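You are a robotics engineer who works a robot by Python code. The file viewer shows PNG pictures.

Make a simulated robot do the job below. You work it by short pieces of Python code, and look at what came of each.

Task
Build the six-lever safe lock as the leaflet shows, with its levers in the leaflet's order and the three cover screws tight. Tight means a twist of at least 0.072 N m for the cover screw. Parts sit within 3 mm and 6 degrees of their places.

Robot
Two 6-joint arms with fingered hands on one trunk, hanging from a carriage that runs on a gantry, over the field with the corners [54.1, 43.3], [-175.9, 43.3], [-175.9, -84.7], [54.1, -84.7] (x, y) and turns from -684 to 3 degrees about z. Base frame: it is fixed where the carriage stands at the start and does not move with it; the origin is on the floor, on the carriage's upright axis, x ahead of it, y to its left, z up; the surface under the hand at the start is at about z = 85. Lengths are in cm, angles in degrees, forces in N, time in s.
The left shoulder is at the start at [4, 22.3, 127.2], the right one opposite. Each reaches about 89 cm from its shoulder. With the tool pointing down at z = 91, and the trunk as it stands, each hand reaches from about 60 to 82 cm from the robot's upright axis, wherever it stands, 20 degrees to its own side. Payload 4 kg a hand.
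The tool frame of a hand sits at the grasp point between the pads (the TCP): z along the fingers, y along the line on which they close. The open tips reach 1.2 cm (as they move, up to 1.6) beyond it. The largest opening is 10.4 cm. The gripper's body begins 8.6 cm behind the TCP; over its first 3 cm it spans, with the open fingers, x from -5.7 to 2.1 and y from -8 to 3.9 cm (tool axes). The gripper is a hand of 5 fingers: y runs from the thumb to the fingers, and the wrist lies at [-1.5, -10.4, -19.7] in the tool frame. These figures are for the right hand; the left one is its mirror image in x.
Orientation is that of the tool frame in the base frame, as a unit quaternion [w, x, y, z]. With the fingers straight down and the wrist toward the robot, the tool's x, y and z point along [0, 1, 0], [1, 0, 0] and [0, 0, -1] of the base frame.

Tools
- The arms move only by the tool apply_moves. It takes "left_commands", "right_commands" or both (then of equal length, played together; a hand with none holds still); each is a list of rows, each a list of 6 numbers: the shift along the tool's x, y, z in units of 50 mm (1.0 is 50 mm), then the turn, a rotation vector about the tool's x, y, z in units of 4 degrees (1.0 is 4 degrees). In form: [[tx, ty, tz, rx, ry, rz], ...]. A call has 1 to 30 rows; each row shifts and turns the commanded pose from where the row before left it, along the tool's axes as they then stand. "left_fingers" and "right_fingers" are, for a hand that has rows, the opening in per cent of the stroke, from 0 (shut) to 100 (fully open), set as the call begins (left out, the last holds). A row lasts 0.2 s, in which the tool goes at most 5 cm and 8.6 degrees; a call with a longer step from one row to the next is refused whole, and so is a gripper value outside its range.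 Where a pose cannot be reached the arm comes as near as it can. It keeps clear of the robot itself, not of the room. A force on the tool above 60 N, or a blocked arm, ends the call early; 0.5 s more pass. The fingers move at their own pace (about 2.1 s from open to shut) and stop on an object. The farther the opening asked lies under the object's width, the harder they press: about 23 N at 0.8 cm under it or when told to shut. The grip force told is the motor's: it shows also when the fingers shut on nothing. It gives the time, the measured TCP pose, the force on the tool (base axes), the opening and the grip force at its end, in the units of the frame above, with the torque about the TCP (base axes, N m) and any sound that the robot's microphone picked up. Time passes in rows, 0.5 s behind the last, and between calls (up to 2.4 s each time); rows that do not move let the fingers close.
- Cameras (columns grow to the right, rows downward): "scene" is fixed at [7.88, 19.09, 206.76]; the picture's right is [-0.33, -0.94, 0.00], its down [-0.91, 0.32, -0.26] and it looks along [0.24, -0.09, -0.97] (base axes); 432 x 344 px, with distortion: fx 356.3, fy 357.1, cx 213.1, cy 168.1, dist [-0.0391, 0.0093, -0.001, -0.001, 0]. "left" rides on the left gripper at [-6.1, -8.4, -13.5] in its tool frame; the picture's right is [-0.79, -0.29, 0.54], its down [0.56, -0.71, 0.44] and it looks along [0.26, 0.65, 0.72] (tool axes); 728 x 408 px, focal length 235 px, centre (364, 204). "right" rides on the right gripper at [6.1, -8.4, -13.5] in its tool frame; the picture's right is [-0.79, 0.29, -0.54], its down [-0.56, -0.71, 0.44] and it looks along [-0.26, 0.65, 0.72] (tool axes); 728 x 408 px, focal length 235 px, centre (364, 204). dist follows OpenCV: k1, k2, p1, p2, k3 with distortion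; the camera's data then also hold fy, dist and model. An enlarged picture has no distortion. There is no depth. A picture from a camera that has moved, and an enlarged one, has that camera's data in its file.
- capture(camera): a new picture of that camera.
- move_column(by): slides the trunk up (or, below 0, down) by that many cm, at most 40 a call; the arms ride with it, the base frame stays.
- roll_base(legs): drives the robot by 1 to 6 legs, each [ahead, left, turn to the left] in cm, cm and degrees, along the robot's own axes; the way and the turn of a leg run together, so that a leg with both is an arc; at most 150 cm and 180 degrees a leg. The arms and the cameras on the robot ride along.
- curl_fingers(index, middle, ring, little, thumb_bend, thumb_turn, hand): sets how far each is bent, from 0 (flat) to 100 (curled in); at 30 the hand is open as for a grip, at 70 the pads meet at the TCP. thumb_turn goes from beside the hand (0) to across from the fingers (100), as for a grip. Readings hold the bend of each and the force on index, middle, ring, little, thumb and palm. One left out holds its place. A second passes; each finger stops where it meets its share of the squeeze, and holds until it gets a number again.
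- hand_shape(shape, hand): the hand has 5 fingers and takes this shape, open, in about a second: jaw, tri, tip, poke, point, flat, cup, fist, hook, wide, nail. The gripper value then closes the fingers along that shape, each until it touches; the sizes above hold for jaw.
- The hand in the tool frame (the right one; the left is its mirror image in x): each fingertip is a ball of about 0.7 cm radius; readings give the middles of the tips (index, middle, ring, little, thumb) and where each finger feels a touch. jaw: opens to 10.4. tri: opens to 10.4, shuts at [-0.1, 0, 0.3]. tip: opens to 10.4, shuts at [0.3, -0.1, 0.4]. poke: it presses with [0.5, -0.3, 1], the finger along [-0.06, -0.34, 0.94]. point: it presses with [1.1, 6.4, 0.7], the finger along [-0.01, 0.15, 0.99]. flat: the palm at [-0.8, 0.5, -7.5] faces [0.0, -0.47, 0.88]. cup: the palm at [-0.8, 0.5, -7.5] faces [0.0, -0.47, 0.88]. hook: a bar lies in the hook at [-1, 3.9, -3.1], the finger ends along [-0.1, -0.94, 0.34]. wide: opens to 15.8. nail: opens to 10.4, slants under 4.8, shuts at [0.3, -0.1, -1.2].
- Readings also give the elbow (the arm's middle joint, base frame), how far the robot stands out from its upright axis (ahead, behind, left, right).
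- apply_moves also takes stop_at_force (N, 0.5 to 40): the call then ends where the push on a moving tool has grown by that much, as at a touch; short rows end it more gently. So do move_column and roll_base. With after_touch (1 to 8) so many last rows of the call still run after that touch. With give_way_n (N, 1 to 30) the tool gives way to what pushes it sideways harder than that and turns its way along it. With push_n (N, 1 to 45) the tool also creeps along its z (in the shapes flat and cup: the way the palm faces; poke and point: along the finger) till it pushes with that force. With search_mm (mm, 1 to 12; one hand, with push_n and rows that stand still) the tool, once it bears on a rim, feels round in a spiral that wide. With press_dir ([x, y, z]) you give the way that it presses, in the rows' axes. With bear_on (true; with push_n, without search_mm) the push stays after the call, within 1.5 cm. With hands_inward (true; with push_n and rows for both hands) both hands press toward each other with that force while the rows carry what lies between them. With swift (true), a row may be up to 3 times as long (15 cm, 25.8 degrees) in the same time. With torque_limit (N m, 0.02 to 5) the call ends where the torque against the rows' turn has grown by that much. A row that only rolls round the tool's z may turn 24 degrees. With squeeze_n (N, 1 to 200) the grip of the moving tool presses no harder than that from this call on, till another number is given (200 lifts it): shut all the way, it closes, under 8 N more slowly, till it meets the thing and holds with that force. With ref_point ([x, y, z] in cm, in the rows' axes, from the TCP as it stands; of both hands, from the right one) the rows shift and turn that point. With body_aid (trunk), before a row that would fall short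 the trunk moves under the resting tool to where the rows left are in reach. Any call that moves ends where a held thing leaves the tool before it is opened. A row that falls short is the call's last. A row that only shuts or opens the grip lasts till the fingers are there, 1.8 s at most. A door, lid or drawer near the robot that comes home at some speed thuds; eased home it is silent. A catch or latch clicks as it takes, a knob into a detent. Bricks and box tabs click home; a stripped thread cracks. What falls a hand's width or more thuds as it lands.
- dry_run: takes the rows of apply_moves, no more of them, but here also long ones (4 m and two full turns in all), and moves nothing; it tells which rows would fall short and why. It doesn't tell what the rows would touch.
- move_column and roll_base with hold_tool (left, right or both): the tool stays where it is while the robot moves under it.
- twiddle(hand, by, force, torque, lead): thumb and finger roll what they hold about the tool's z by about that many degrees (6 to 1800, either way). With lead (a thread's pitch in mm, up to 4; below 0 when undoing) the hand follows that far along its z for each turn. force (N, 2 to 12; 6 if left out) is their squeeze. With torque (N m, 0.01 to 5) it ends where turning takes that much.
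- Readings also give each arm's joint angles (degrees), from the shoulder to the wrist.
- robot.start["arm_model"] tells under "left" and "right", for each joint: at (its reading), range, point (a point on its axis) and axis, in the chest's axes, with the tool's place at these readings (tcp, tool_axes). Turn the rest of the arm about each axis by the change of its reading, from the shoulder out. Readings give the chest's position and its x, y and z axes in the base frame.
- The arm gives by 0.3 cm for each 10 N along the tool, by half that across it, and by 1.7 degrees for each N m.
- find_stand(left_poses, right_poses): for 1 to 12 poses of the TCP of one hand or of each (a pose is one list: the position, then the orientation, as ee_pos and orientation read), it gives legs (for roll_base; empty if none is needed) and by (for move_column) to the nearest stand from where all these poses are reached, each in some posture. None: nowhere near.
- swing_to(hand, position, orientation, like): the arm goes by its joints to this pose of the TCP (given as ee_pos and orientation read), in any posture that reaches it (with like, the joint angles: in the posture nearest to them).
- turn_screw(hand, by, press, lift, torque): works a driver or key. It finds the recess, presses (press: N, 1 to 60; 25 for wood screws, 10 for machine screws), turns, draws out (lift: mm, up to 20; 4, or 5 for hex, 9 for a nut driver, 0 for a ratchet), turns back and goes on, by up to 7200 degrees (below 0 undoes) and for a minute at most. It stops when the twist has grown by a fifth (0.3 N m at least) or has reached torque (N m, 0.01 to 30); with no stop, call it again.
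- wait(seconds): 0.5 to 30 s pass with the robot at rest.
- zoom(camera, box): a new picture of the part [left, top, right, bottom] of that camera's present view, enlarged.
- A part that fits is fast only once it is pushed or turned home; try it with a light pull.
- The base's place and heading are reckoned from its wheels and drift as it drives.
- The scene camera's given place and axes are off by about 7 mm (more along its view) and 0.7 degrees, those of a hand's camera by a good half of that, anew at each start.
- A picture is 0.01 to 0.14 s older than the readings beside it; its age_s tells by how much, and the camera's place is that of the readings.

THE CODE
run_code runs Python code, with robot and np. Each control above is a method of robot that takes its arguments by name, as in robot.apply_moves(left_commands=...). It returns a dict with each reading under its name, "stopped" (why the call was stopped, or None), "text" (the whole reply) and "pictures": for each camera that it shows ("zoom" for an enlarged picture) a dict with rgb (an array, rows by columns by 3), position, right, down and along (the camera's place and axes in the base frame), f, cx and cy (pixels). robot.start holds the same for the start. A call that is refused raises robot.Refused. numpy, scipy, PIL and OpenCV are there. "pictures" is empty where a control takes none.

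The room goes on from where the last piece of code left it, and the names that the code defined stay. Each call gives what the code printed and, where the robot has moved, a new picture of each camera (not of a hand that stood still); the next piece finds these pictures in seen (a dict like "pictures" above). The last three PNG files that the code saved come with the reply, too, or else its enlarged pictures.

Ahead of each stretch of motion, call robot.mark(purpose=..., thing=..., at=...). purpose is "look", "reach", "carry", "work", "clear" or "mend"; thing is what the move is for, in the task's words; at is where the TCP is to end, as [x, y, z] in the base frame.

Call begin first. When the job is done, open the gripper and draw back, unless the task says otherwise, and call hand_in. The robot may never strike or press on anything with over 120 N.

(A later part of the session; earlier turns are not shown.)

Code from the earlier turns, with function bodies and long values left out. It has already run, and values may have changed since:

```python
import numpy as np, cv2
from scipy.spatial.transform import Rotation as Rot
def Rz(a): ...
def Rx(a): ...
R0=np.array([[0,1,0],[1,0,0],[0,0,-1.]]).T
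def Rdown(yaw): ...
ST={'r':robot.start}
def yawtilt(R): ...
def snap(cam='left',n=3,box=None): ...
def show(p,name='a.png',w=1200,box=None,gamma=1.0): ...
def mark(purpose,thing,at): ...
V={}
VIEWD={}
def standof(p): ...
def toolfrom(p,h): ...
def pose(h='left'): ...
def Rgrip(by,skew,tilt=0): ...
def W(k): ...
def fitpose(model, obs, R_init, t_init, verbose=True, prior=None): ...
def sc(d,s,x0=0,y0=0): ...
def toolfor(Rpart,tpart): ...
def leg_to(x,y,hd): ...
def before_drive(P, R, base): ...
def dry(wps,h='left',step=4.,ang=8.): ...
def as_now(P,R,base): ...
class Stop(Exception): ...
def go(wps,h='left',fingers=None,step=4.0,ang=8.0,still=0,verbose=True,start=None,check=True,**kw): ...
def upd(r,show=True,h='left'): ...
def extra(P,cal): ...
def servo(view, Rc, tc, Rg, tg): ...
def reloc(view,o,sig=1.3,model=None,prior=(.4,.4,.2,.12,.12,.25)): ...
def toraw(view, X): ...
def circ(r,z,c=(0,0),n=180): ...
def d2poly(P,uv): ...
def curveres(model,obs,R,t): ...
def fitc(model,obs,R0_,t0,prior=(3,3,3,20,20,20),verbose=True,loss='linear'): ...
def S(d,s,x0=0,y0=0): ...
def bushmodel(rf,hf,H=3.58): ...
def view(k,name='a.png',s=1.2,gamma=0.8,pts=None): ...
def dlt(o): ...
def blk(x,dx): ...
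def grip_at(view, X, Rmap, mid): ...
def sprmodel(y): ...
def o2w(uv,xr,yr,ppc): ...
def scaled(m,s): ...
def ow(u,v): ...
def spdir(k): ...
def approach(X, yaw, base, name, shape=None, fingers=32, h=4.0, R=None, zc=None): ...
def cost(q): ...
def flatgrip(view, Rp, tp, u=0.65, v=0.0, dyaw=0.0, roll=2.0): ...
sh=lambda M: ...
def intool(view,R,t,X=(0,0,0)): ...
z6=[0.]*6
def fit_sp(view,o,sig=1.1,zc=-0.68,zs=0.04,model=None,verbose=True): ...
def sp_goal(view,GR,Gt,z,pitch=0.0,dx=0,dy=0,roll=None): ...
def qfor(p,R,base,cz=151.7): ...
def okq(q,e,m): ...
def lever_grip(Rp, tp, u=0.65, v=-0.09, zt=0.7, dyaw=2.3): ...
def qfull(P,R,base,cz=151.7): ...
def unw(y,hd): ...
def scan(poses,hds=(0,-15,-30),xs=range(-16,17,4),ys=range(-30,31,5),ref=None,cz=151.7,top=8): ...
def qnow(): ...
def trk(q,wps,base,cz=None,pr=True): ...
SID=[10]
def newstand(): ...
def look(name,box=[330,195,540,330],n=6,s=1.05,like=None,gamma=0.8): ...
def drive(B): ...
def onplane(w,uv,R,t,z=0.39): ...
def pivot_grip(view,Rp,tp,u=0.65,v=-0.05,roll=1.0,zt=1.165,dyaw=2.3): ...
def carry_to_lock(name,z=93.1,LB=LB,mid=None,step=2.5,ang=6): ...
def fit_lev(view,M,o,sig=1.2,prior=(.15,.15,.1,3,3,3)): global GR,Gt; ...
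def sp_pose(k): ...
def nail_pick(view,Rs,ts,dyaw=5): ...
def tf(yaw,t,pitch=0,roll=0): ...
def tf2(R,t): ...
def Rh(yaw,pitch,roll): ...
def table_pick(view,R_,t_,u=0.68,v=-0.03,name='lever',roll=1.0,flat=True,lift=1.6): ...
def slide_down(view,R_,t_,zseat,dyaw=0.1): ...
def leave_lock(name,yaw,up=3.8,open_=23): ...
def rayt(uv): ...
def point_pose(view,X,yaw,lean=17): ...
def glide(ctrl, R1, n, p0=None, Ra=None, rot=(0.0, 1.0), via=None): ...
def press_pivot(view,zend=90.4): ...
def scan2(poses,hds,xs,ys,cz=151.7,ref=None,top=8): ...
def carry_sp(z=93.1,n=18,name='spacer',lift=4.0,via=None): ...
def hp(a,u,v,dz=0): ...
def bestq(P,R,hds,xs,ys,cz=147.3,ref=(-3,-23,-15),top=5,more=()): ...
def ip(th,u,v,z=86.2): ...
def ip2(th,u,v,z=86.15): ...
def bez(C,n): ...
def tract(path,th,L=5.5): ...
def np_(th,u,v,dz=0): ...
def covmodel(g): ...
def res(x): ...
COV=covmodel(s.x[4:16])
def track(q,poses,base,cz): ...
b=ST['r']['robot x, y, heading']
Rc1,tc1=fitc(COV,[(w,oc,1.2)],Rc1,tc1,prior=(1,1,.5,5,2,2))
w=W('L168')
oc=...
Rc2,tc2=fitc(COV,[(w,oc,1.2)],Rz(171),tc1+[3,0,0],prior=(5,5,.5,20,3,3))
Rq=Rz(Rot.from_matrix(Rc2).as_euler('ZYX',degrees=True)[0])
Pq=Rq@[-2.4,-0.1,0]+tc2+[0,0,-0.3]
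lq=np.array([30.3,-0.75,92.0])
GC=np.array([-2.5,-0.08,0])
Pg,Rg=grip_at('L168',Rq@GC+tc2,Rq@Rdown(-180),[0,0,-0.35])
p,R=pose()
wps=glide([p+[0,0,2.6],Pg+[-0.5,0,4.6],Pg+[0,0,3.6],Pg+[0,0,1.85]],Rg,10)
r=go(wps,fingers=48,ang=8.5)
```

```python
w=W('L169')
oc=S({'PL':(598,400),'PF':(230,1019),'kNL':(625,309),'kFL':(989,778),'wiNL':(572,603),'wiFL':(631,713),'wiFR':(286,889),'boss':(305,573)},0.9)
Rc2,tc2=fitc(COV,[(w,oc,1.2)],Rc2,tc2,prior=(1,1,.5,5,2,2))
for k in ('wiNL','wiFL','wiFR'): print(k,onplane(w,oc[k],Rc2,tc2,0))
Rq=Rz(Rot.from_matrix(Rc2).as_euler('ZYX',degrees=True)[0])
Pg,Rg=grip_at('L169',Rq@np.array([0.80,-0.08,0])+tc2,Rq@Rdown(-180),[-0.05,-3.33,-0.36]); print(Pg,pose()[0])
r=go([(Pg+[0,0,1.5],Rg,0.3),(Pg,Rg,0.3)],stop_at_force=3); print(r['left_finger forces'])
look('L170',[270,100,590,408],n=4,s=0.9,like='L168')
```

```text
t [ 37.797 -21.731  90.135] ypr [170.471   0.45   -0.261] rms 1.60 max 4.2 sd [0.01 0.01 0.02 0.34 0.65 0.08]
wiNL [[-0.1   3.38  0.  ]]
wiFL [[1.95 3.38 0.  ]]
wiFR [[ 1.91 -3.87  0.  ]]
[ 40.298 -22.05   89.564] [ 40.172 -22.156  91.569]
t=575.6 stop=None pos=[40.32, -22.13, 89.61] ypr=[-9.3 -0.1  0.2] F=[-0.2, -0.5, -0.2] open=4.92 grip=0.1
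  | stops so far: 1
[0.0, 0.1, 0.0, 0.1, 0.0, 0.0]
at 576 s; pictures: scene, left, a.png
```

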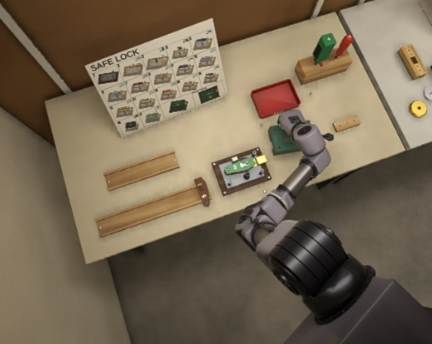

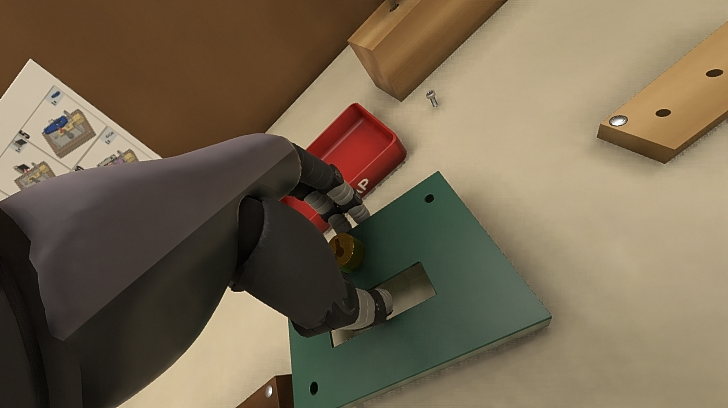

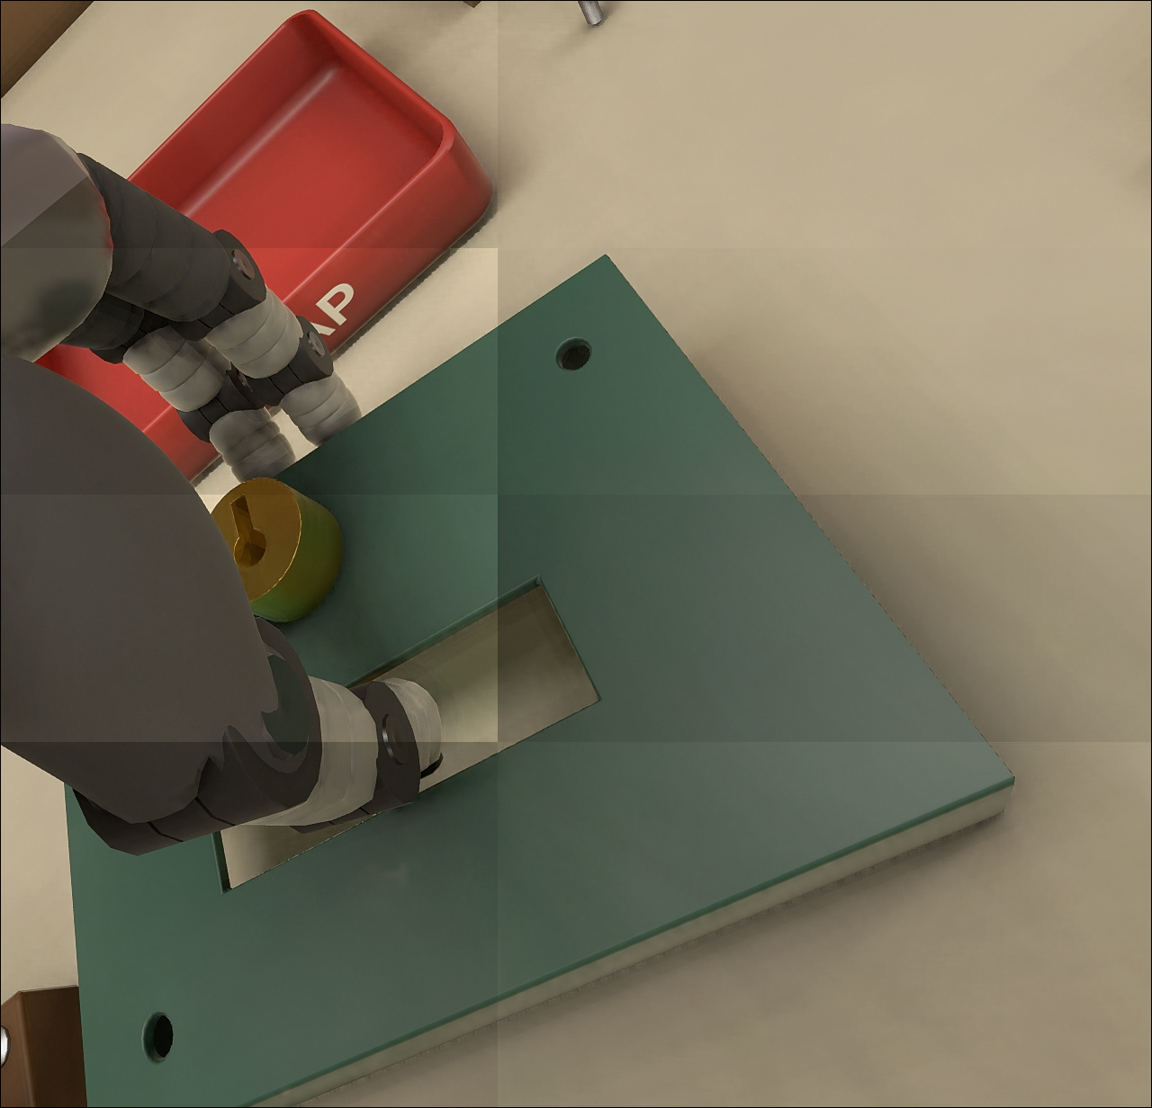

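```python
w=W('L170')
oc=S({'PL':(573,354),'PF':(158,1037),'kNL':(606,254),'kFL':(1014,777),'wiNL':(540,576),'wiFL':(602,700),'wiFR':(222,893),'boss':(250,545)},0.9)
Rc2,tc2=fitc(COV,[(w,oc,1.2)],Rc2,tc2,prior=(1,1,.5,5,1,1))
for X in ([-0.11,-0.08,0],[-4.81,-0.08,0]): print(intool('L170',Rc2,tc2,X)[0].round(2))
r=upd(robot.apply_moves(left_commands=[z6]*6,left_fingers=0,squeeze_n=17)); print(r['left_fingertips'],r['left_finger forces'])
f=r['left_finger forces']
if min(f[0],f[1],f[4])>3:
    p,R=pose(); mark('carry','cover',[30.3,-0.7,92])
    r=go([(p+[0,0,0.5],R,0.2),(p+[0,0,1.3],R,0.3)],still=2); print(r['left_fingertips'],r['left_finger forces'],r['left_wrist_torque'])
look('L171',[270,100,590,408],n=4,s=0.9,like='L168')
```

```text
t [ 37.746 -21.787  90.297] ypr [170.368   0.373  -0.042] rms 1.83 max 4.5 sd [0.01 0.01 0.01 0.25 0.46 0.07]
[-0.07 -2.46 -0.41]
[-0.08  2.24 -0.42]
t=578.0 stop=None pos=[40.34, -22.13, 89.56] ypr=[-9.4  0.3  0.2] F=[0.01, -0.02, 0.03] open=3.6 grip=17.0
  | left_touch: [[-0.82, 1.93, 0.16], [1.01, 1.89, 0.1], -, -, [0.0, -2.5, -1.6]]
  | stops so far: 1
[[-0.79, 2.32, 0.3], [1.01, 2.27, 0.26], [2.72, -0.52, -6.53], [4.27, -0.83, -6.97], [-0.15, -2.09, 0.13]] [7.5, 7.3, 0.0, 0.1, 23.3, 0.1]
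t=579.7 stop=None pos=[40.18, -21.92, 91.09] ypr=[-9.5  0.2  0.1] F=[0.11, 0.19, -1.82] open=3.59 grip=17.3
  | left_touch: [[-0.83, 1.9, 0.25], [1.03, 1.91, 0.22], -, -, [0.0, -2.43, -1.66]]
  | stops so far: 1
[[-0.79, 2.32, 0.3], [1.01, 2.27, 0.26], [2.66, -0.39, -6.58], [4.27, -0.83, -6.97], [-0.07, -2.06, 0.09]] [7.5, 7.6, 0.0, 0.0, 23.8, 0.0] [0.01, -0.08, -0.01]
at 580 s; pictures: scene, left, a.png
```

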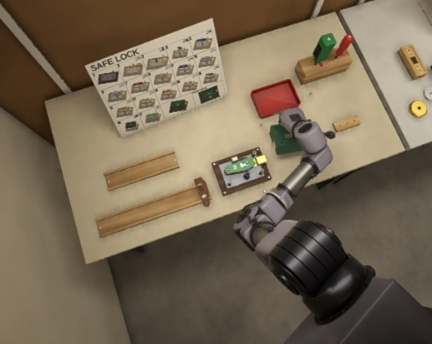

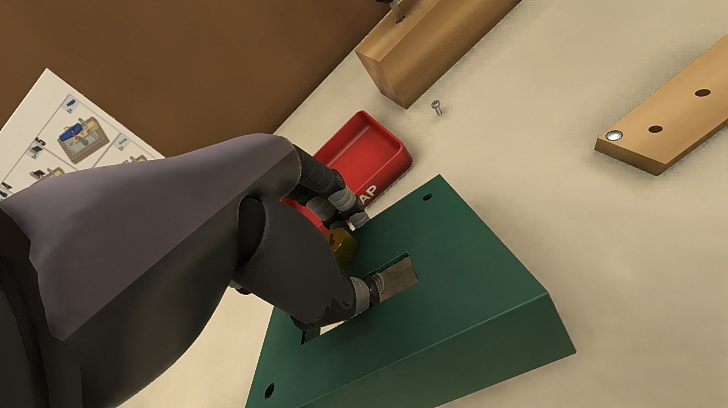

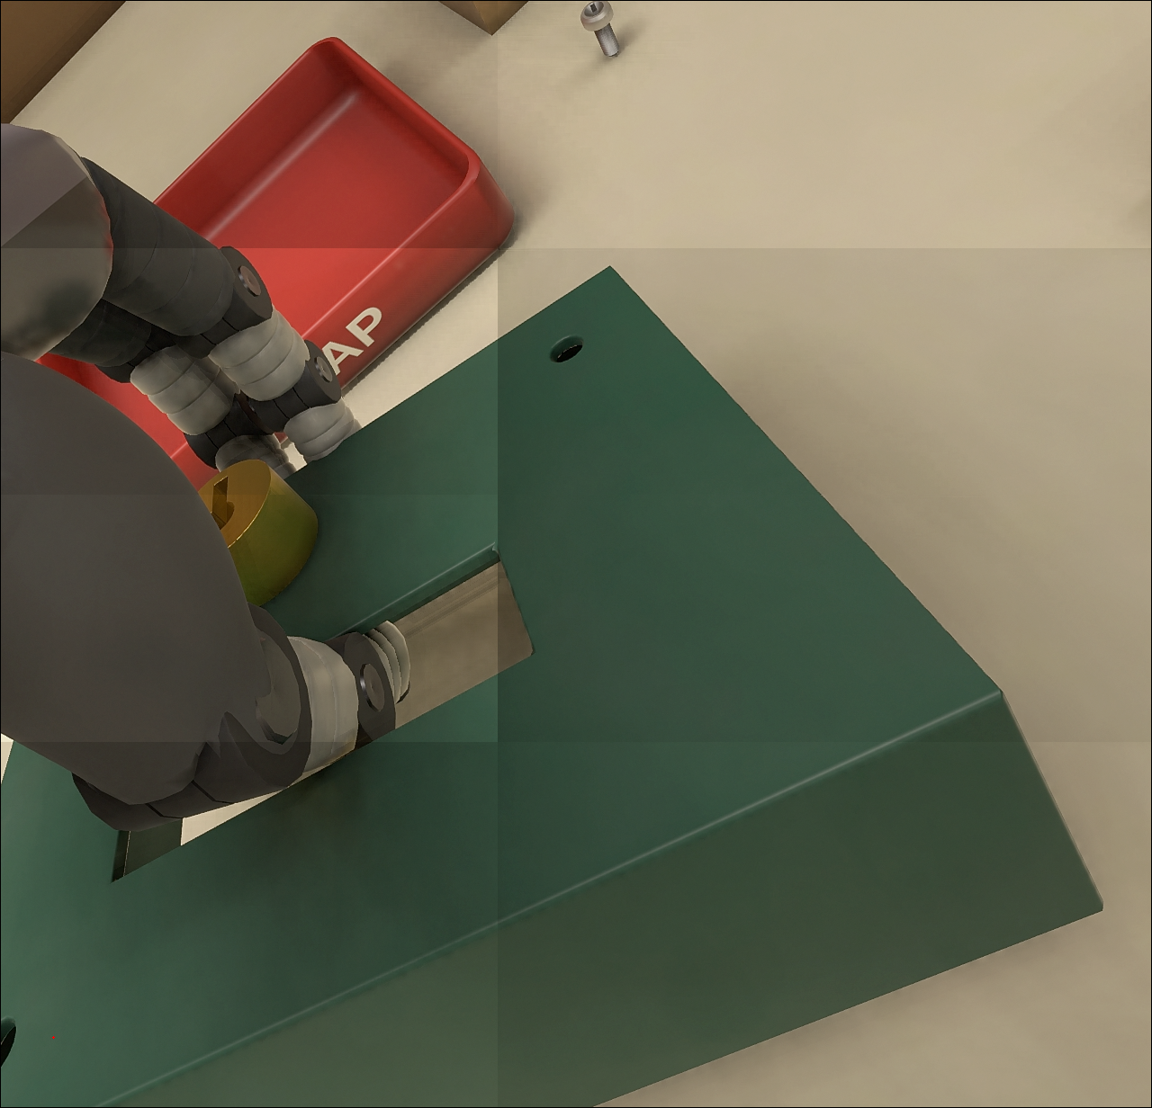

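```python
w=W('L171')
oc=S({'PL':(566,349),'kNL':(610,266),'kFL':(1002,691),'bFL':(1103,909),'wiNL':(495,543),'wiFL':(536,651),'wiFR':(111,881)},0.9)
Rc3,tc3=fitc(COV,[(w,oc,1.2)],Rc2,tc2+[0,0,2],prior=(3,3,3,10,30,30))
t,Rr=intool('L171',Rc3,tc3); print(t,Rot.from_matrix(R0@Rr).as_euler('ZYX',degrees=True))
for k in ('bNR','bNL','bFL','bFR'): print(k,(Rc3@COV[k]+tc3).round(2))
for X in ([-0.11,-0.08,0],[-0.11,-0.08,-0.34],[1.93,-0.08,0],[1.93,-0.08,-0.34],[-4.81,-0.08,0]): print(intool('L171',Rc3,tc3,X)[0].round(2))
for i in (0,1,4):
    X=w['tp']+w['tR']@(np.array(ST['r']['left_fingertips'][i])-[0,0,0.2]); print(i,(Rc3.T@(X-tc3)).round(2))
```

```text
t [ 37.749 -21.746  93.673] ypr [171.39  -21.142  -1.781] rms 1.09 max 2.9 sd [0.01 0.01 0.01 0.12 0.11 0.07]
[-0.172 -2.532 -2.247] [-179.235  -20.99    -1.463]
bNR [ 41.68 -14.83  87.69]
bNL [ 39.35 -29.1   87.27]
bFL [ 30.61 -27.77  90.69]
bFR [ 32.94 -13.51  91.11]
[-0.09 -2.43 -2.21]
[-0.08 -2.55 -1.89]
[-0.12 -4.33 -2.94]
[-0.11 -4.46 -2.62]
[-0.03  1.96 -0.53]
0 [-5.36  0.69 -0.44]
1 [-5.32 -1.11 -0.46]
4 [-1.21 -0.05 -1.83]
at 580 s; pictures: none, as the robot has not moved
```

```python
p,R=pose(); mark('mend','cover',p+[0,0,-1.8])
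Rr=R@Rx(-8)
r=go([(p+[0,0,-1.0],R@Rx(-4),0.5),(p+[0,0,-2.0],Rr,0.25)],ang=2,stop_at_force=2.5); print(r['left_fingertips'],r['left_finger forces'])
look('L172',[270,100,590,408],n=4,s=0.9,like='L168')
```

```text
t=581.7 stop=stopped in row 6 (left hand): the force on the tool changed by as much as was asked; the commanded pose now lies on the row's line, as far along as the tool got pos=[40.22, -22.26, 89.18] ypr=[-9.5 -7.5  0.5] F=[0.1, 0.2, -2.1] open=3.58 grip=17.0
  | left_touch: [[-0.79, 1.87, 0.24], [0.91, 1.93, 0.06], -, -, [0.03, -2.97, -1.89]]
  | stops so far: 1
  | stopped in row 6 (left hand): the force on the tool changed by as much as was asked; the commanded pose now lies on the row's line, as far along as the tool got
[[-0.79, 2.32, 0.3], [1.01, 2.27, 0.26], [2.66, -0.39, -6.58], [4.27, -0.83, -6.97], [-0.01, -2.19, 0.19]] [7.5, 7.1, 0.0, 0.0, 19.3, 0.0]
at 582 s; pictures: scene, left, a.png
```

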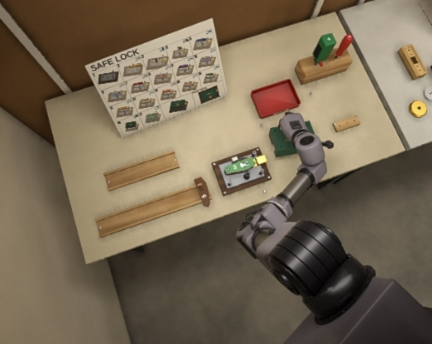

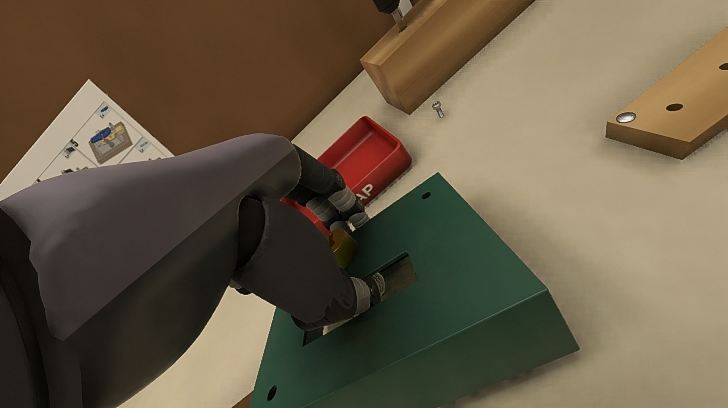

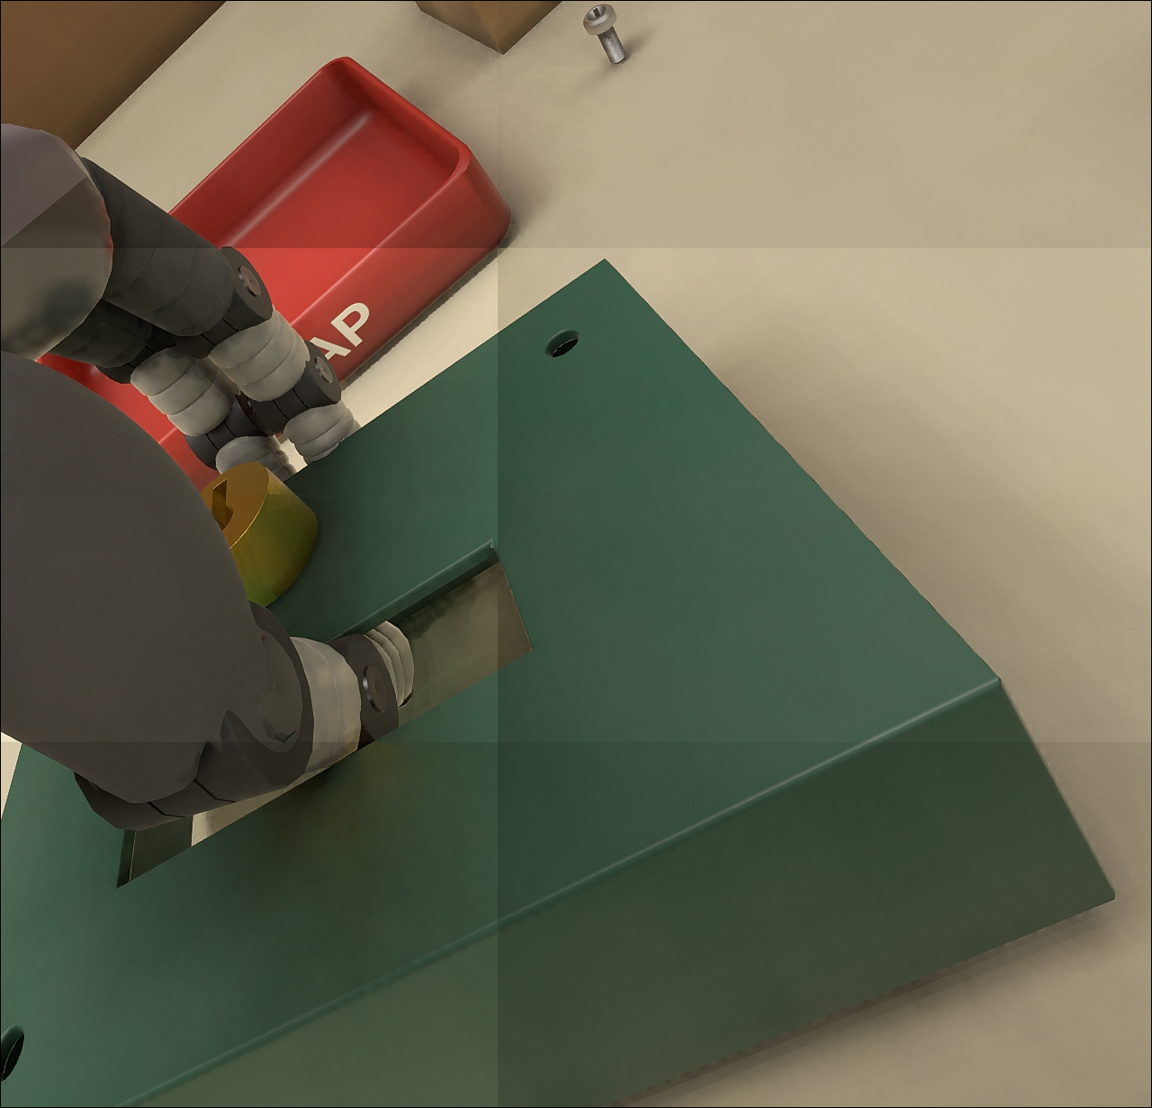

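```python
import inspect
print(pose(), yawtilt(pose()[1]))
look('L173',box=[200,60,660,408],n=4,s=0.8)
r=robot.zoom(camera='scene',box=[200,130,330,230]); from PIL import Image
Image.fromarray(r['pictures']['zoom']['rgb']).save('b.png')
r=robot.capture(camera='left'); Image.fromarray(r['pictures']['left']['rgb']).save('c.png')
print(r['text'])
print({k:np.round(v,2).tolist() for k,v in COV.items()})
```

```text
(array([ 40.215, -22.1  ,  89.215]), array([[ 0.165,  0.977,  0.133],
       [ 0.986, -0.165, -0.012],
       [ 0.01 ,  0.134, -0.991]])) [-9.576 -7.679  0.589]
taken
{'PN': [-3.34, -5.78, 0.0], 'PF': [3.43, -5.62, 0.0], 'PL': [-3.28, 5.77, 0.0], 'kNR': [-4.81, -7.28, 0.0], 'kNL': [-4.81, 7.18, 0.0], 'kFL': [4.66, 7.18, 0.0], 'kFR': [4.66, -7.28, 0.0], 'bNR': [-4.81, -7.28, -4.78], 'bNL': [-4.81, 7.18, -4.78], 'bFL': [4.66, 7.18, -4.78], 'bFR': [4.66, -7.28, -4.78], 'wiNR': [-0.11, -3.84, 0.0], 'wiFR': [1.93, -3.84, 0.0], 'wiNL': [-0.11, 3.38, 0.0], 'wiFL': [1.93, 3.38, 0.0], 'boss': [-2.81, -0.8, 1.42], 'nN': [-0.7, -7.28, -4.78], 'nF': [2.49, -7.28, -4.78]}
at 582 s; pictures: a.png, b.png, c.png
```

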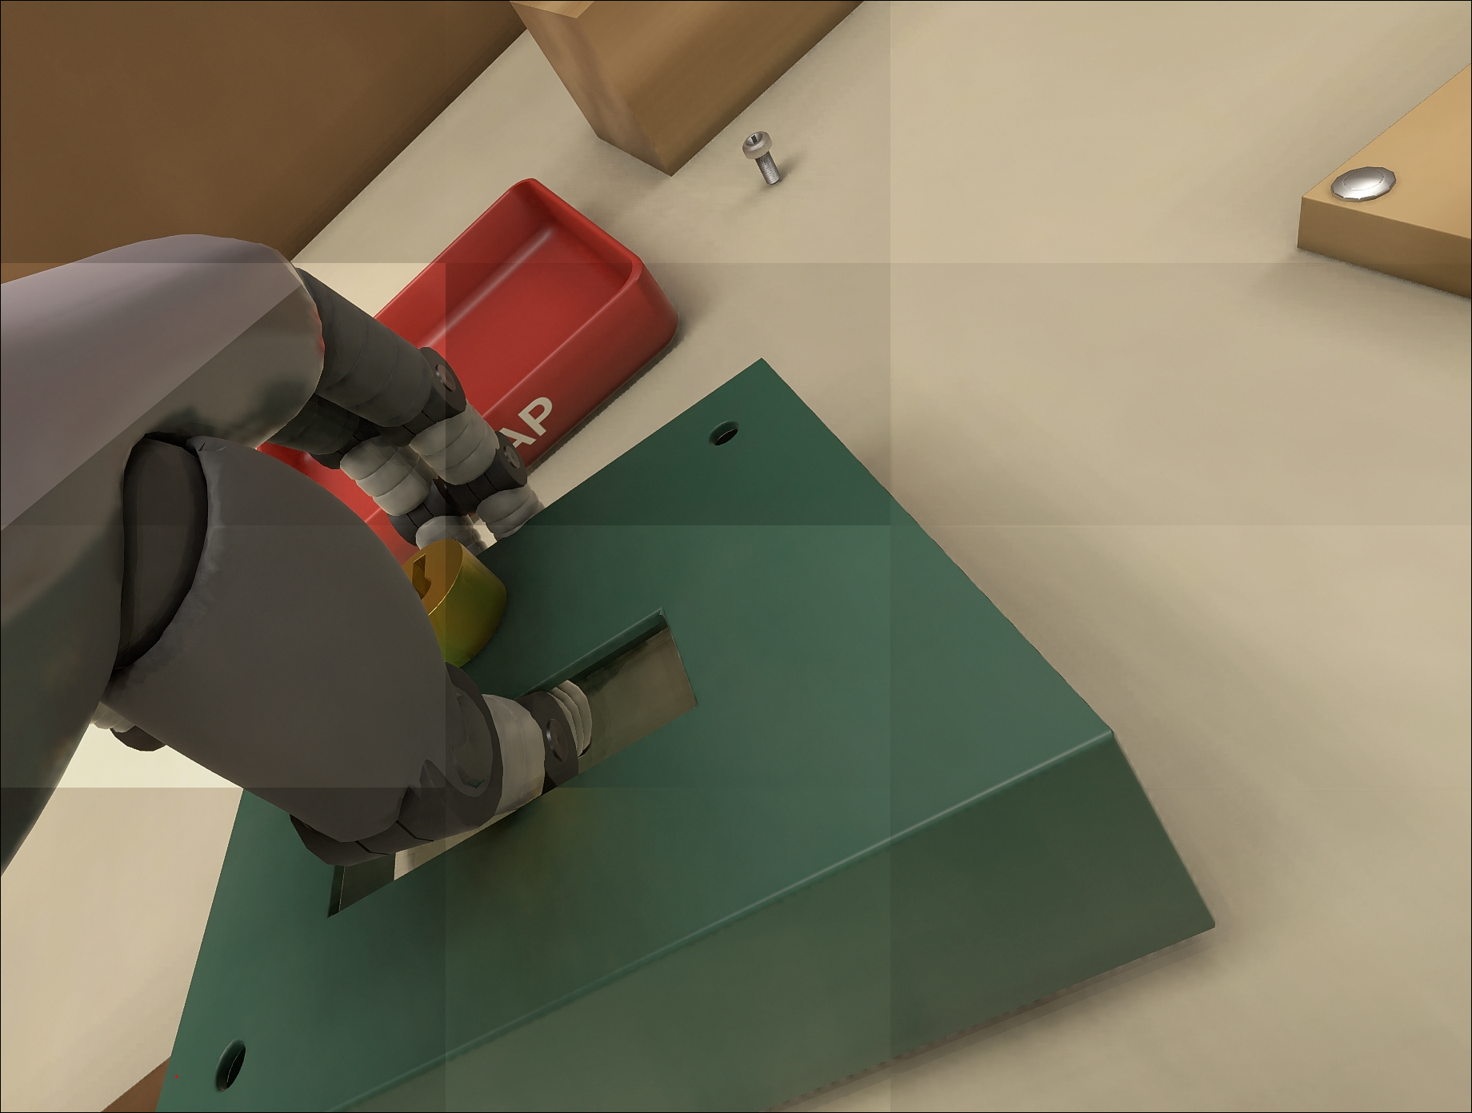

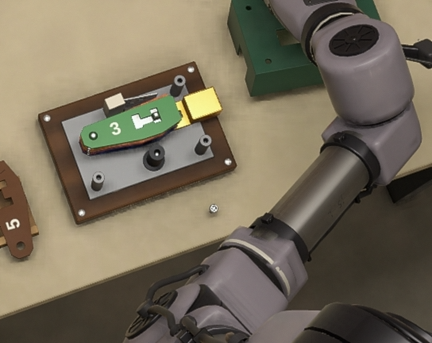

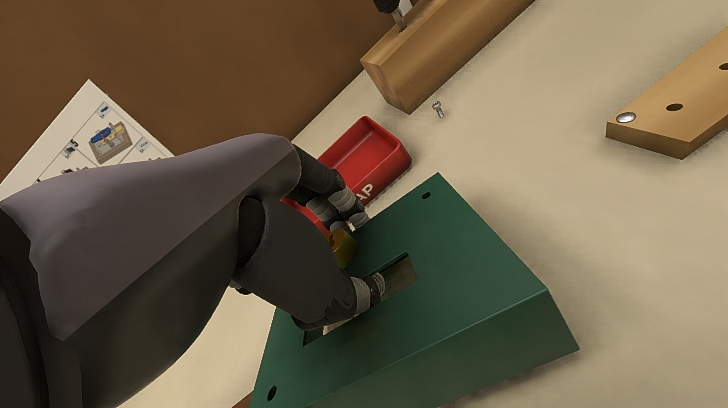

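```python
print(VIEWD.keys().__len__(), 'L172' in VIEWD, 'L173' in VIEWD)
if 'L172' in VIEWD: VIEWD['L173']=VIEWD['L172'].copy()
cl={'kNL':(762,358),'kFL':(1112,733),'bFL':(1215,925),'PL':(724,433),'PF':(231,1065),'wiNL':(662,608),'wiFL':(697,705),'wiFR':(329,916)}
res=fitc(COV,[(W('L173'),S(cl,0.8),1.2)],Rc2,tc2,prior=(3,3,3,20,20,20))
print(res)
R_,t_=res[0],res[1]
for k in ['bNR','bNL','bFL','bFR','boss']: print(k,np.round(R_@COV[k]+t_,2))
print(W('L173')['tp'])
print(r.keys())
```

```text
83 True False
t [ 37.404 -21.801  91.292] ypr [171.468 -13.231  -0.142] rms 0.92 max 2.4 sd [0.01 0.01 0.01 0.1  0.1  0.06]
(array([[-0.963, -0.149,  0.226],
       [ 0.144, -0.989, -0.036],
       [ 0.229, -0.002,  0.973]]), array([ 37.404, -21.801,  91.292]))
bNR [ 42.04 -15.12  85.55]
bNL [ 39.89 -29.42  85.52]
bFL [ 30.76 -28.05  87.69]
bFR [ 32.92 -13.76  87.72]
boss [ 40.55 -21.47  92.04]
[ 40.231 -22.071  89.426]
dict_keys(['stopped', 'text', 'taken', 'pictures'])
at 582 s; pictures: none, as the robot has not moved
```

```python
p,R=pose()
mark('mend','cover',p+[0,0,-0.2])
r=go([(p+[0,0,-0.2],R,0.05)],fingers=46,still=2)
print(r['text'][:1500] if isinstance(r,dict) else r)
look('L174',box=[200,60,660,408],n=4,s=0.8,like='L172')
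```

```text
t=585.1 stop=None pos=[40.19, -22.12, 89.01] ypr=[-9.4 -7.3  0.4] F=[1.24, -0.45, 1.51] open=4.81 grip=0.1
  | left_touch: [-, -, -, -, [0.07, -4.75, -1.51]]
  | stops so far: 1
clock: 585.1
left_ee_pos: [40.19, -22.12, 89.01]
left_orientation: [0.046, 0.761, 0.646, 0.044]
left_ft_force: [0.5, -0.2, 1.3]
left_mean force: [1.24, -0.45, 1.51]
left_wrist_torque: [-0.02, 0.07, 0.02]
left_opening: 4.81
left_grip_force: 0.1
left_shape: tri
left_bend: [52.0, 52.0, 95.0, 96.0, 51.0, 100.0]
left_finger forces: [0.1, 0.0, 0.1, 0.0, 2.9, 0.0]
left_fingertips: [[-0.81, 3.1, 0.36], [1.06, 3.11, 0.42], [2.67, -0.71, -5.5], [4.21, -0.97, -6.24], [0.02, -3.17, 0.34]]
left_touch: [-, -, -, -, [0.07, -4.75, -1.51]]
left_joint angles: [-2.3, 10.8, 0.0, 78.0, -32.3, -54.8, 72.2]
left_elbow: [9.24, 5.75, 113.34]
right_ee_pos: [-31.05, -54.99, 114.1]
right_orientation: [0.062, 0.978, -0.042, -0.196]
right_ft_force: [0.4, 0.4, 0.1]
right_mean force: [-0.09, -0.17, -0.14]
right_wrist_torque: [0.01, -0.02, 0.02]
right_opening: 10.36
right_grip_force: 0.1
right_shape: jaw
right_bend: [30.0, 30.0, 30.0, 30.0, 30.0, 98.0]
right_finger forces: [0.0, 0.1, 0.0, 0.0, 0.1, 0.0]
right_fingertips: [[1.01, 5.8, 0.31], [-1.08, 5.94, 0.36], [-3.07, 5.89, 0.0], [-5.48, 5.53, -1.79], [-0.04, -5.86, 0.21]]
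right_joint angles: [4.9, 17.3, 0.0, 132.0, 157.5, 104.7, -166.5]
right_elbow: [-44.36, -23.73, 115.15]
left joints allow a turn about the tool's z of: [210.0, -120.0]
trunk travel left (down, up): [-64.6, 15.4]
robot x, y, heading: [-19.49, -1.18, -64.8]
stands out: [50.4, 9.4, 51.0, 40.8]
chest position: [-19.18, -1.27, 147.39]
chest axes: [[0.4256, -0.9049, 0.0002], [0.9049, 0.4256, 0.
at 585 s; pictures: scene, left, a.png
```

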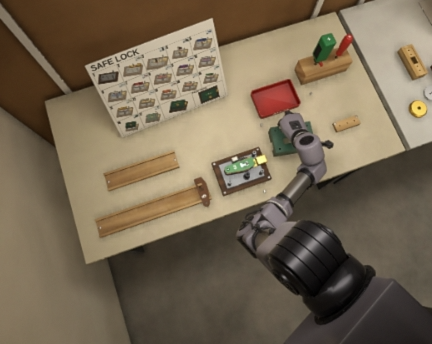

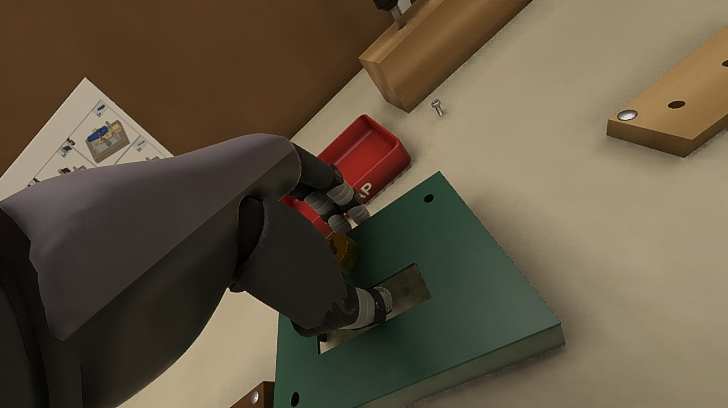

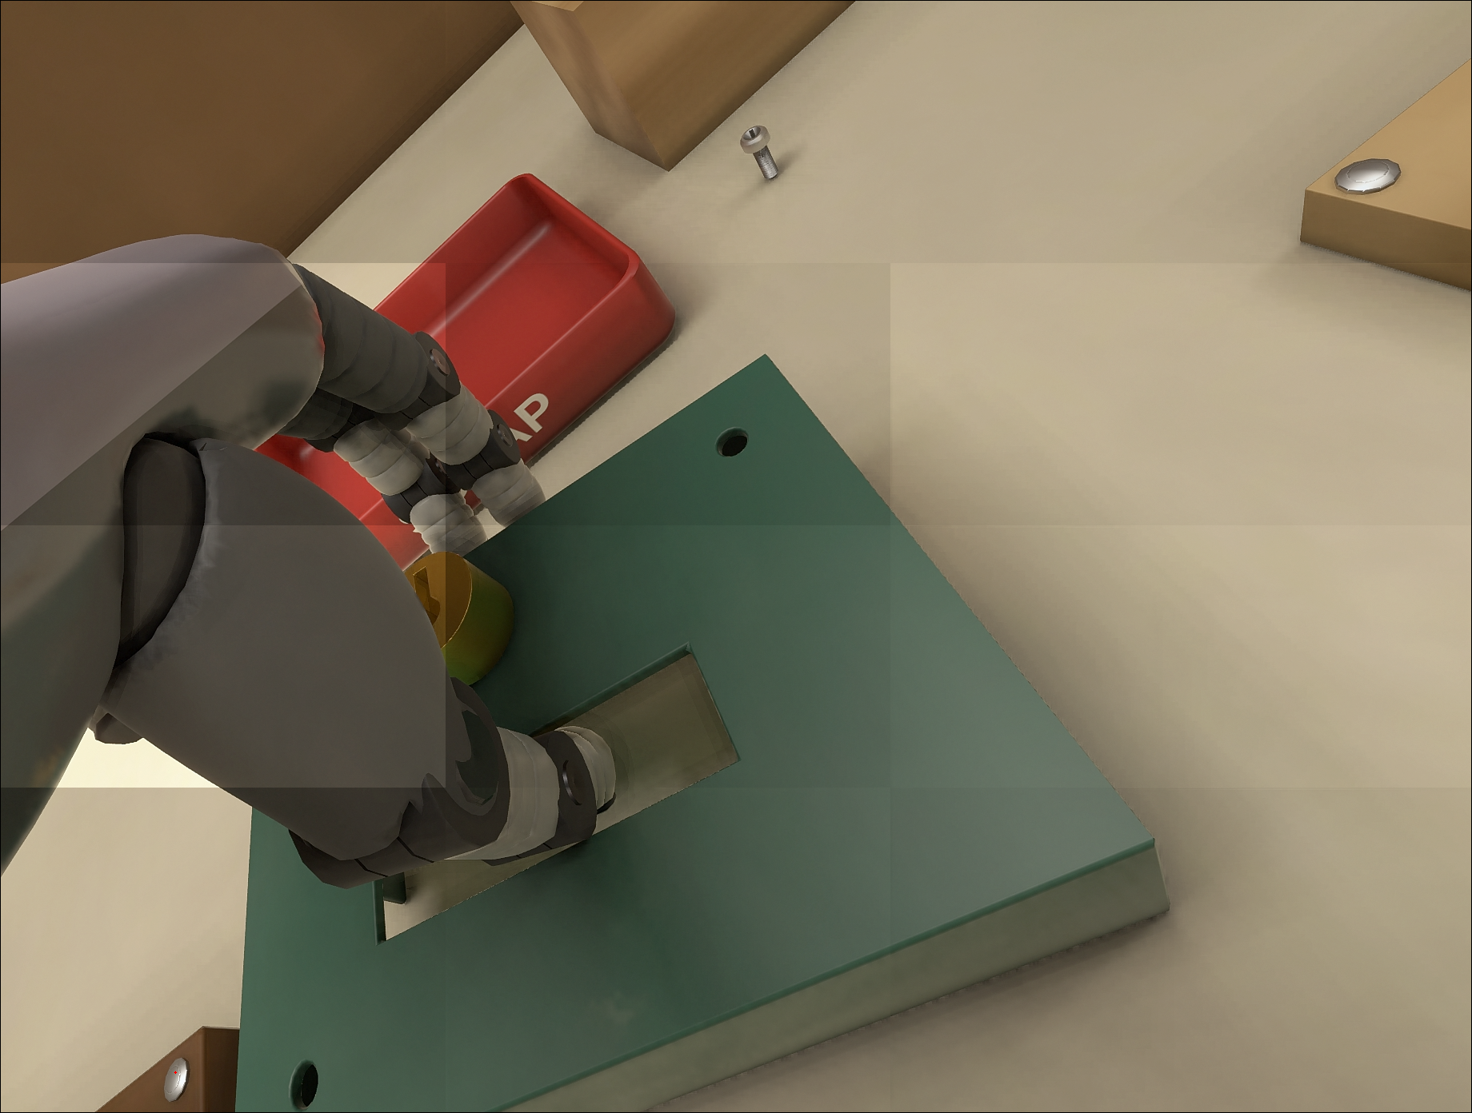

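```python
cl={'kNL':(766,355),'kFL':(1153,840),'bFL':(1169,908),'PL':(732,442),'PF':(305,1084),'wiNL':(689,645),'wiFL':(740,759),'wiFR':(378,944)}
Rc3,tc3=fitc(COV,[(W('L174'),S(cl,0.8),1.2)],R_,t_,prior=(3,3,3,20,20,20))
for k in ['bNR','bNL','bFL','bFR','boss','wiNL','wiFL']: print(k,np.round(Rc3@COV[k]+tc3,2))
w=W('L174'); print(w['tp'], V['L174']['tp'])
tips=np.array(r['left_fingertips'])
for t in tips: print(np.round(w['tp']+w['tR']@t,2), np.round(Rc3.T@(w['tp']+w['tR']@t-tc3),2))
tt=np.array([0.07,-4.75,-1.51]); print(np.round(Rc3.T@(w['tp']+w['tR']@tt-tc3),2))
```

```text
t [ 37.145 -21.672  90.212] ypr [170.096   0.05   -0.023] rms 1.26 max 3.3 sd [0.01 0.01 0.01 0.11 0.13 0.05]
bNR [ 43.14 -15.33  85.44]
bNL [ 40.66 -29.57  85.43]
bFL [ 31.32 -27.94  85.42]
bFR [ 33.81 -13.7   85.43]
boss [ 40.05 -21.37  91.64]
wiNL [ 36.67 -25.02  90.21]
wiFL [ 34.67 -24.67  90.21]
[ 40.212 -22.035  89.144] [ 40.195 -22.064  88.933]
[ 43.16 -23.34  89.18] [-6.21  0.61 -1.03]
[ 43.48 -21.5   89.14] [-6.21 -1.26 -1.08]
[ 39.24 -19.21  94.53] [-1.64 -2.78  4.31]
[ 39.14 -17.64  95.24] [-1.28 -4.31  5.03]
[ 37.16 -21.51  88.4 ] [ 0.02 -0.16 -1.82]
[ 1.82 -0.18 -0.18]
at 585 s; pictures: none, as the robot has not moved
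```

```python
p,R=pose()
ex=Rc3[:,0]; ez=np.array([0,0,1.0])
yawg=170.1-161.7
Rg=Rdown(yawg)@Rx(-2.0)
print('tool y z-comp',Rg[2,1], yawtilt(Rg))
if Rg[2,1]>0: Rg=Rdown(yawg)@Rx(2.0)
Xb=Rc3@(COV['boss']*[1,1,0])+tc3
Pg,Rg_=grip_at('L174',Xb+[0,0,1.0-0.2],Rg,(0.1,0.1,0.34))
print(Pg,yawtilt(Rg_))
w1=[(p+0.45*ex+1.0*ez,R,0.5),(p+0.8*ex+1.9*ez,R,0.5),(p+0.8*ex+3.1*ez,R,0.7)]
w2=[(Pg+[0,0,0.45],Rg_,0.3)]
print(w1[-1][0], w2[0][0])
print(dry(w1+w2))
# reach at the lock
Rl=Rz(-170.1)@Rg_
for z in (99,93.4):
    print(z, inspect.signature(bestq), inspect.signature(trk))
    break
```

```text
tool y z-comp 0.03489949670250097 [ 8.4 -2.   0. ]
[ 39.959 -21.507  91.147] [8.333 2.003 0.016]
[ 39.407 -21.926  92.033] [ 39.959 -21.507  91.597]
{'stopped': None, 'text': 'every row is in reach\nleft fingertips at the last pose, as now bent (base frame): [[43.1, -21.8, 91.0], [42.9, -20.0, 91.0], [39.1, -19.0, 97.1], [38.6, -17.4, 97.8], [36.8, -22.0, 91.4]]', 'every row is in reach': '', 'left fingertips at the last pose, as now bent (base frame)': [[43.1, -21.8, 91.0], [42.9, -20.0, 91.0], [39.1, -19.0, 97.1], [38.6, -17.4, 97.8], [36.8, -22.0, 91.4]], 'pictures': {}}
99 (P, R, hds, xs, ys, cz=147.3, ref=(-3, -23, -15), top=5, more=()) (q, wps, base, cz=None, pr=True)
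at 585 s; pictures: scene
```

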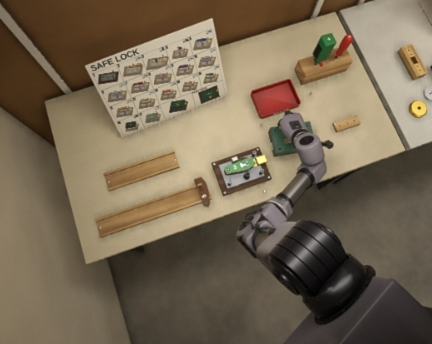

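```python
Pl=np.array([29.91,-1.44,92.28])+Rz(-170.1)@(Pg-Xb)
print(Pl)
wps=w1+w2+[(Pg,Rg_),(Pg+[0,0,7],Rg_),((Pg+Pl)/2*[1,1,0]+[0,0,99.5],Rz(-85)@Rg_),(Pl+[0,0,6],Rl),(Pl,Rl)]
q=trk(qnow(),wps,b)
```

```text
[29.972 -1.286 93.213]
q [-66. 104.  95.  -4.  32.  14.] margin 0 J2min 11 err 17.94 ymax 26 maxstep 29
at 585 s; pictures: none, as the robot has not moved
```

```python
print(qnow())
for k in range(1,len(wps)+1):
    print(k,np.round(wps[k-1][0],1),np.round(yawtilt(wps[k-1][1]),1),end=' ')
    trk(qnow(),wps[:k],b)
for j in robot.start['arm_model']['left']['joints'] if 'joints' in robot.start['arm_model']['left'] else []: print(j['range'])
print(robot.start['arm_model']['left'] if not 'joints' in robot.start['arm_model']['left'] else '')
```

```text
[ -2.3  10.8  78.  -32.3 -54.8  72.2]
1 [ 39.8 -22.   89.9] [-9.5 -7.4  0.5] q [ -3.  11.  80. -32. -56.  71.] margin 34 J2min 11 err 0.00 ymax 6 maxstep 2
2 [ 39.4 -21.9  90.8] [-9.5 -7.4  0.5] q [ -4.  11.  83. -31. -58.  70.] margin 34 J2min 11 err 0.00 ymax 7 maxstep 3
3 [ 39.4 -21.9  92. ] [-9.5 -7.4  0.5] q [ -4.  11.  86. -30. -60.  69.] margin 34 J2min 11 err 0.00 ymax 7 maxstep 3
4 [ 40.  -21.5  91.6] [8.3 2.  0. ] q [  3.  12.  82. -22. -75.  78.] margin 34 J2min 11 err 0.00 ymax 7 maxstep 5
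5 [ 40.  -21.5  91.1] [8.3 2.  0. ] q [  3.  12.  81. -22. -74.  78.] margin 34 J2min 11 err 0.00 ymax 7 maxstep 5
6 [ 40.  -21.5  98.1] [8.3 2.  0. ] q [  3.  14.  94. -19. -86.  73.] margin 29 J2min 11 err 0.00 ymax 7 maxstep 5
7 [ 35.  -11.4  99.5] [-76.7   2.    0. ] q [-46.  66. 116.  27. -26.  33.] margin 20 J2min 11 err 0.00 ymax 26 maxstep 9
8 [30.  -1.3 99.2] [-161.8    2.     0. ] q [-65.  92.  93. -36.  42.  39.] margin 1 J2min 11 err 0.29 ymax 26 maxstep 29
9 [30.  -1.3 93.2] [-161.8    2.     0. ] q [-66. 104.  95.  -4.  32.  14.] margin 0 J2min 11 err 17.94 ymax 26 maxstep 29
{'at': [23.96, 71.11, 0.0, 124.12, -112.81, 89.43, -147.98], 'range': [[-66.0, 170.0], [-23.0, 147.0], [0.0, 0.0], [2.0, 144.0], [-164.0, 164.0], [-115.0, 115.0], [-172.0, 172.0]], 'point': [[4.0, 15.23, 0.0], [4.0, 22.3, 0.0], [5.36, 32.07, -3.05], [11.29, 54.86, -8.95], [19.92, 51.98, -4.04], [31.61, 35.53, 4.51], [34.92, 35.53, 0.12]], 'axis': [[0.0, -1.0, 0.0], [0.9138, 0.0, 0.4061], [0.0, 0.0, 0.0], [0.3842, -0.3238, -0.8646], [-0.6828, 0.5307, -0.5021], [0.424, 0.8475, 0.3193], [-0.6018, 0.0001, 0.7987]], 'slides': [False, False, False, False, False, False, False], 'tcp': [42.05, 34.03, -15.22], 'tool_axes': [[0.0006, 1.0, 0.0003], [1.0, -0.0006, 0.0], [0.0, 0.0003, -1.0]]}
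at 585 s; pictures: none, as the robot has not moved
```

```python
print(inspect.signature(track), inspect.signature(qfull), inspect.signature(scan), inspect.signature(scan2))
import io,contextlib
for dy in (18.3,10,0,-10):
  for pit in (2,0):
    Rg2=Rdown(-9.9+dy)@Rx(-pit)
    if abs(yawtilt(Rg2)[1]-pit)>0.1: Rg2=Rdown(-9.9+dy)@Rx(pit)
    for mid,my in (((35,-11.4,99.5),-85),((33,-11.4,98.5),-85),((31,-12,98.5),-85),((38,-9,98.5),-85)):
        wps=w1+[(Pg,Rg2),(Pg+[0,0,7],Rg2),(np.array(mid),Rz(my)@Rg2),(Pl+[0,0,5.5],Rz(-170.1)@Rg2),(Pl,Rz(-170.1)@Rg2)]
        print(dy,pit,mid,end=' '); trk(qnow(),wps,b)
```

```text
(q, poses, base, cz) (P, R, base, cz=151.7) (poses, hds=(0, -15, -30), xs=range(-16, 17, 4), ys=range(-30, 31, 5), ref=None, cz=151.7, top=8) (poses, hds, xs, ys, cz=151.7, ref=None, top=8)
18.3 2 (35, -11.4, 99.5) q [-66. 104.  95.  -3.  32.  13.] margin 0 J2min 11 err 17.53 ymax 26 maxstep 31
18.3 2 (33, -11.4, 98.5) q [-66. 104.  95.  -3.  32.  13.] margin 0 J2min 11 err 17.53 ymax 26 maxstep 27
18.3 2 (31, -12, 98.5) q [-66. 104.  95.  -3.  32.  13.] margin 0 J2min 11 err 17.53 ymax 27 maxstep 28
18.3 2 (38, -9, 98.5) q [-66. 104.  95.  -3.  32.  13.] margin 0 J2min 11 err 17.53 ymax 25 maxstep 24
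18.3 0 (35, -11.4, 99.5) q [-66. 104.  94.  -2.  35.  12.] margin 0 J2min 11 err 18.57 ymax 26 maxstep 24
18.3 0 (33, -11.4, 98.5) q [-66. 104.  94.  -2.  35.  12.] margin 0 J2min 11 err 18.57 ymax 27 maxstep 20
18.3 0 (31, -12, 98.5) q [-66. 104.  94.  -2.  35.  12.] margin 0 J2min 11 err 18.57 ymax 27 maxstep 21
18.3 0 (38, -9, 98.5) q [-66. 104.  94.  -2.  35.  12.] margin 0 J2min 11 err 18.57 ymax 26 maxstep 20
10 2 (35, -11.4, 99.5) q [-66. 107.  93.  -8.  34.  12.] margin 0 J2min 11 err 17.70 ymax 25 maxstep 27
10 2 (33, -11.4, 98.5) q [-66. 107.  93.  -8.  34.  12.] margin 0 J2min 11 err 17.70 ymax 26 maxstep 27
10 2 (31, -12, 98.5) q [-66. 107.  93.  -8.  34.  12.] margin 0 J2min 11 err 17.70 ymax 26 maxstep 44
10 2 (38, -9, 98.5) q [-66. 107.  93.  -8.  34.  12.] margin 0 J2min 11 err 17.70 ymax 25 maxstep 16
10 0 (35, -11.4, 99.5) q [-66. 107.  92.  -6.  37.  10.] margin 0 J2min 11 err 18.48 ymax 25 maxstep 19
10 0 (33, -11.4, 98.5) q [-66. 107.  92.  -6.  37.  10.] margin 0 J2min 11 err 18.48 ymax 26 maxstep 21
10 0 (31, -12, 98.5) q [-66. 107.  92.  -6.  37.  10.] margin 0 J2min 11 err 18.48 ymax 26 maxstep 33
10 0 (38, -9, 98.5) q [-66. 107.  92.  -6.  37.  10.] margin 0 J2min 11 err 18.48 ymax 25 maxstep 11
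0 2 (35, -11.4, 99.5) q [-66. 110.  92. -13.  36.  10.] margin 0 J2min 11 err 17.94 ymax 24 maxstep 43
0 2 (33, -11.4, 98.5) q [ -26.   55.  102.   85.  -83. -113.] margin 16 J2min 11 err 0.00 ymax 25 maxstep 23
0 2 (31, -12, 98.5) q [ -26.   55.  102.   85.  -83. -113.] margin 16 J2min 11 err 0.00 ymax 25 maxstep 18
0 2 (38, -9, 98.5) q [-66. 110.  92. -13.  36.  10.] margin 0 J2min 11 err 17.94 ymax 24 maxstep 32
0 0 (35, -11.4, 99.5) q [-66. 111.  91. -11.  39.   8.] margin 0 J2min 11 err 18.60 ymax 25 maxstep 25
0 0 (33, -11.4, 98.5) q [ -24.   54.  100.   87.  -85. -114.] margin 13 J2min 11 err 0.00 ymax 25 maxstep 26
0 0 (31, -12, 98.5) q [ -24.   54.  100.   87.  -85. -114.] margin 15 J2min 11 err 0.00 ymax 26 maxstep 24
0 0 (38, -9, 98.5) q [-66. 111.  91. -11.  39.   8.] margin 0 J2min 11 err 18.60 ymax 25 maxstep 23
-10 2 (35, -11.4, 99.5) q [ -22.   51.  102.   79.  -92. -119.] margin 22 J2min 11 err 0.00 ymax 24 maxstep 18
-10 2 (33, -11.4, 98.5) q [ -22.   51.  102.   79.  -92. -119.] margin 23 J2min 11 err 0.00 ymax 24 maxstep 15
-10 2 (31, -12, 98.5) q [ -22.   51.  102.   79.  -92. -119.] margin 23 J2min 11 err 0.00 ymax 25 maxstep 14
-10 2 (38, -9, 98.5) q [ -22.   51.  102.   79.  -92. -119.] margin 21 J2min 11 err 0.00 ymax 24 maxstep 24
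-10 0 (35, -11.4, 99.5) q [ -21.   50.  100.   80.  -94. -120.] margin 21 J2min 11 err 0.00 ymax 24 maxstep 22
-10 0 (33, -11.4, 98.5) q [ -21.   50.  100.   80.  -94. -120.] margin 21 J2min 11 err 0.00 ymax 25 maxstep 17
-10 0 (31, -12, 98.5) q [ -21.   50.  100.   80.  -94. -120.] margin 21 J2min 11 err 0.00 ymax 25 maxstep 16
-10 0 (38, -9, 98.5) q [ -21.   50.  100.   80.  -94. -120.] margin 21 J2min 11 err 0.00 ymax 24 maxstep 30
at 585 s; pictures: none, as the robot has not moved
```

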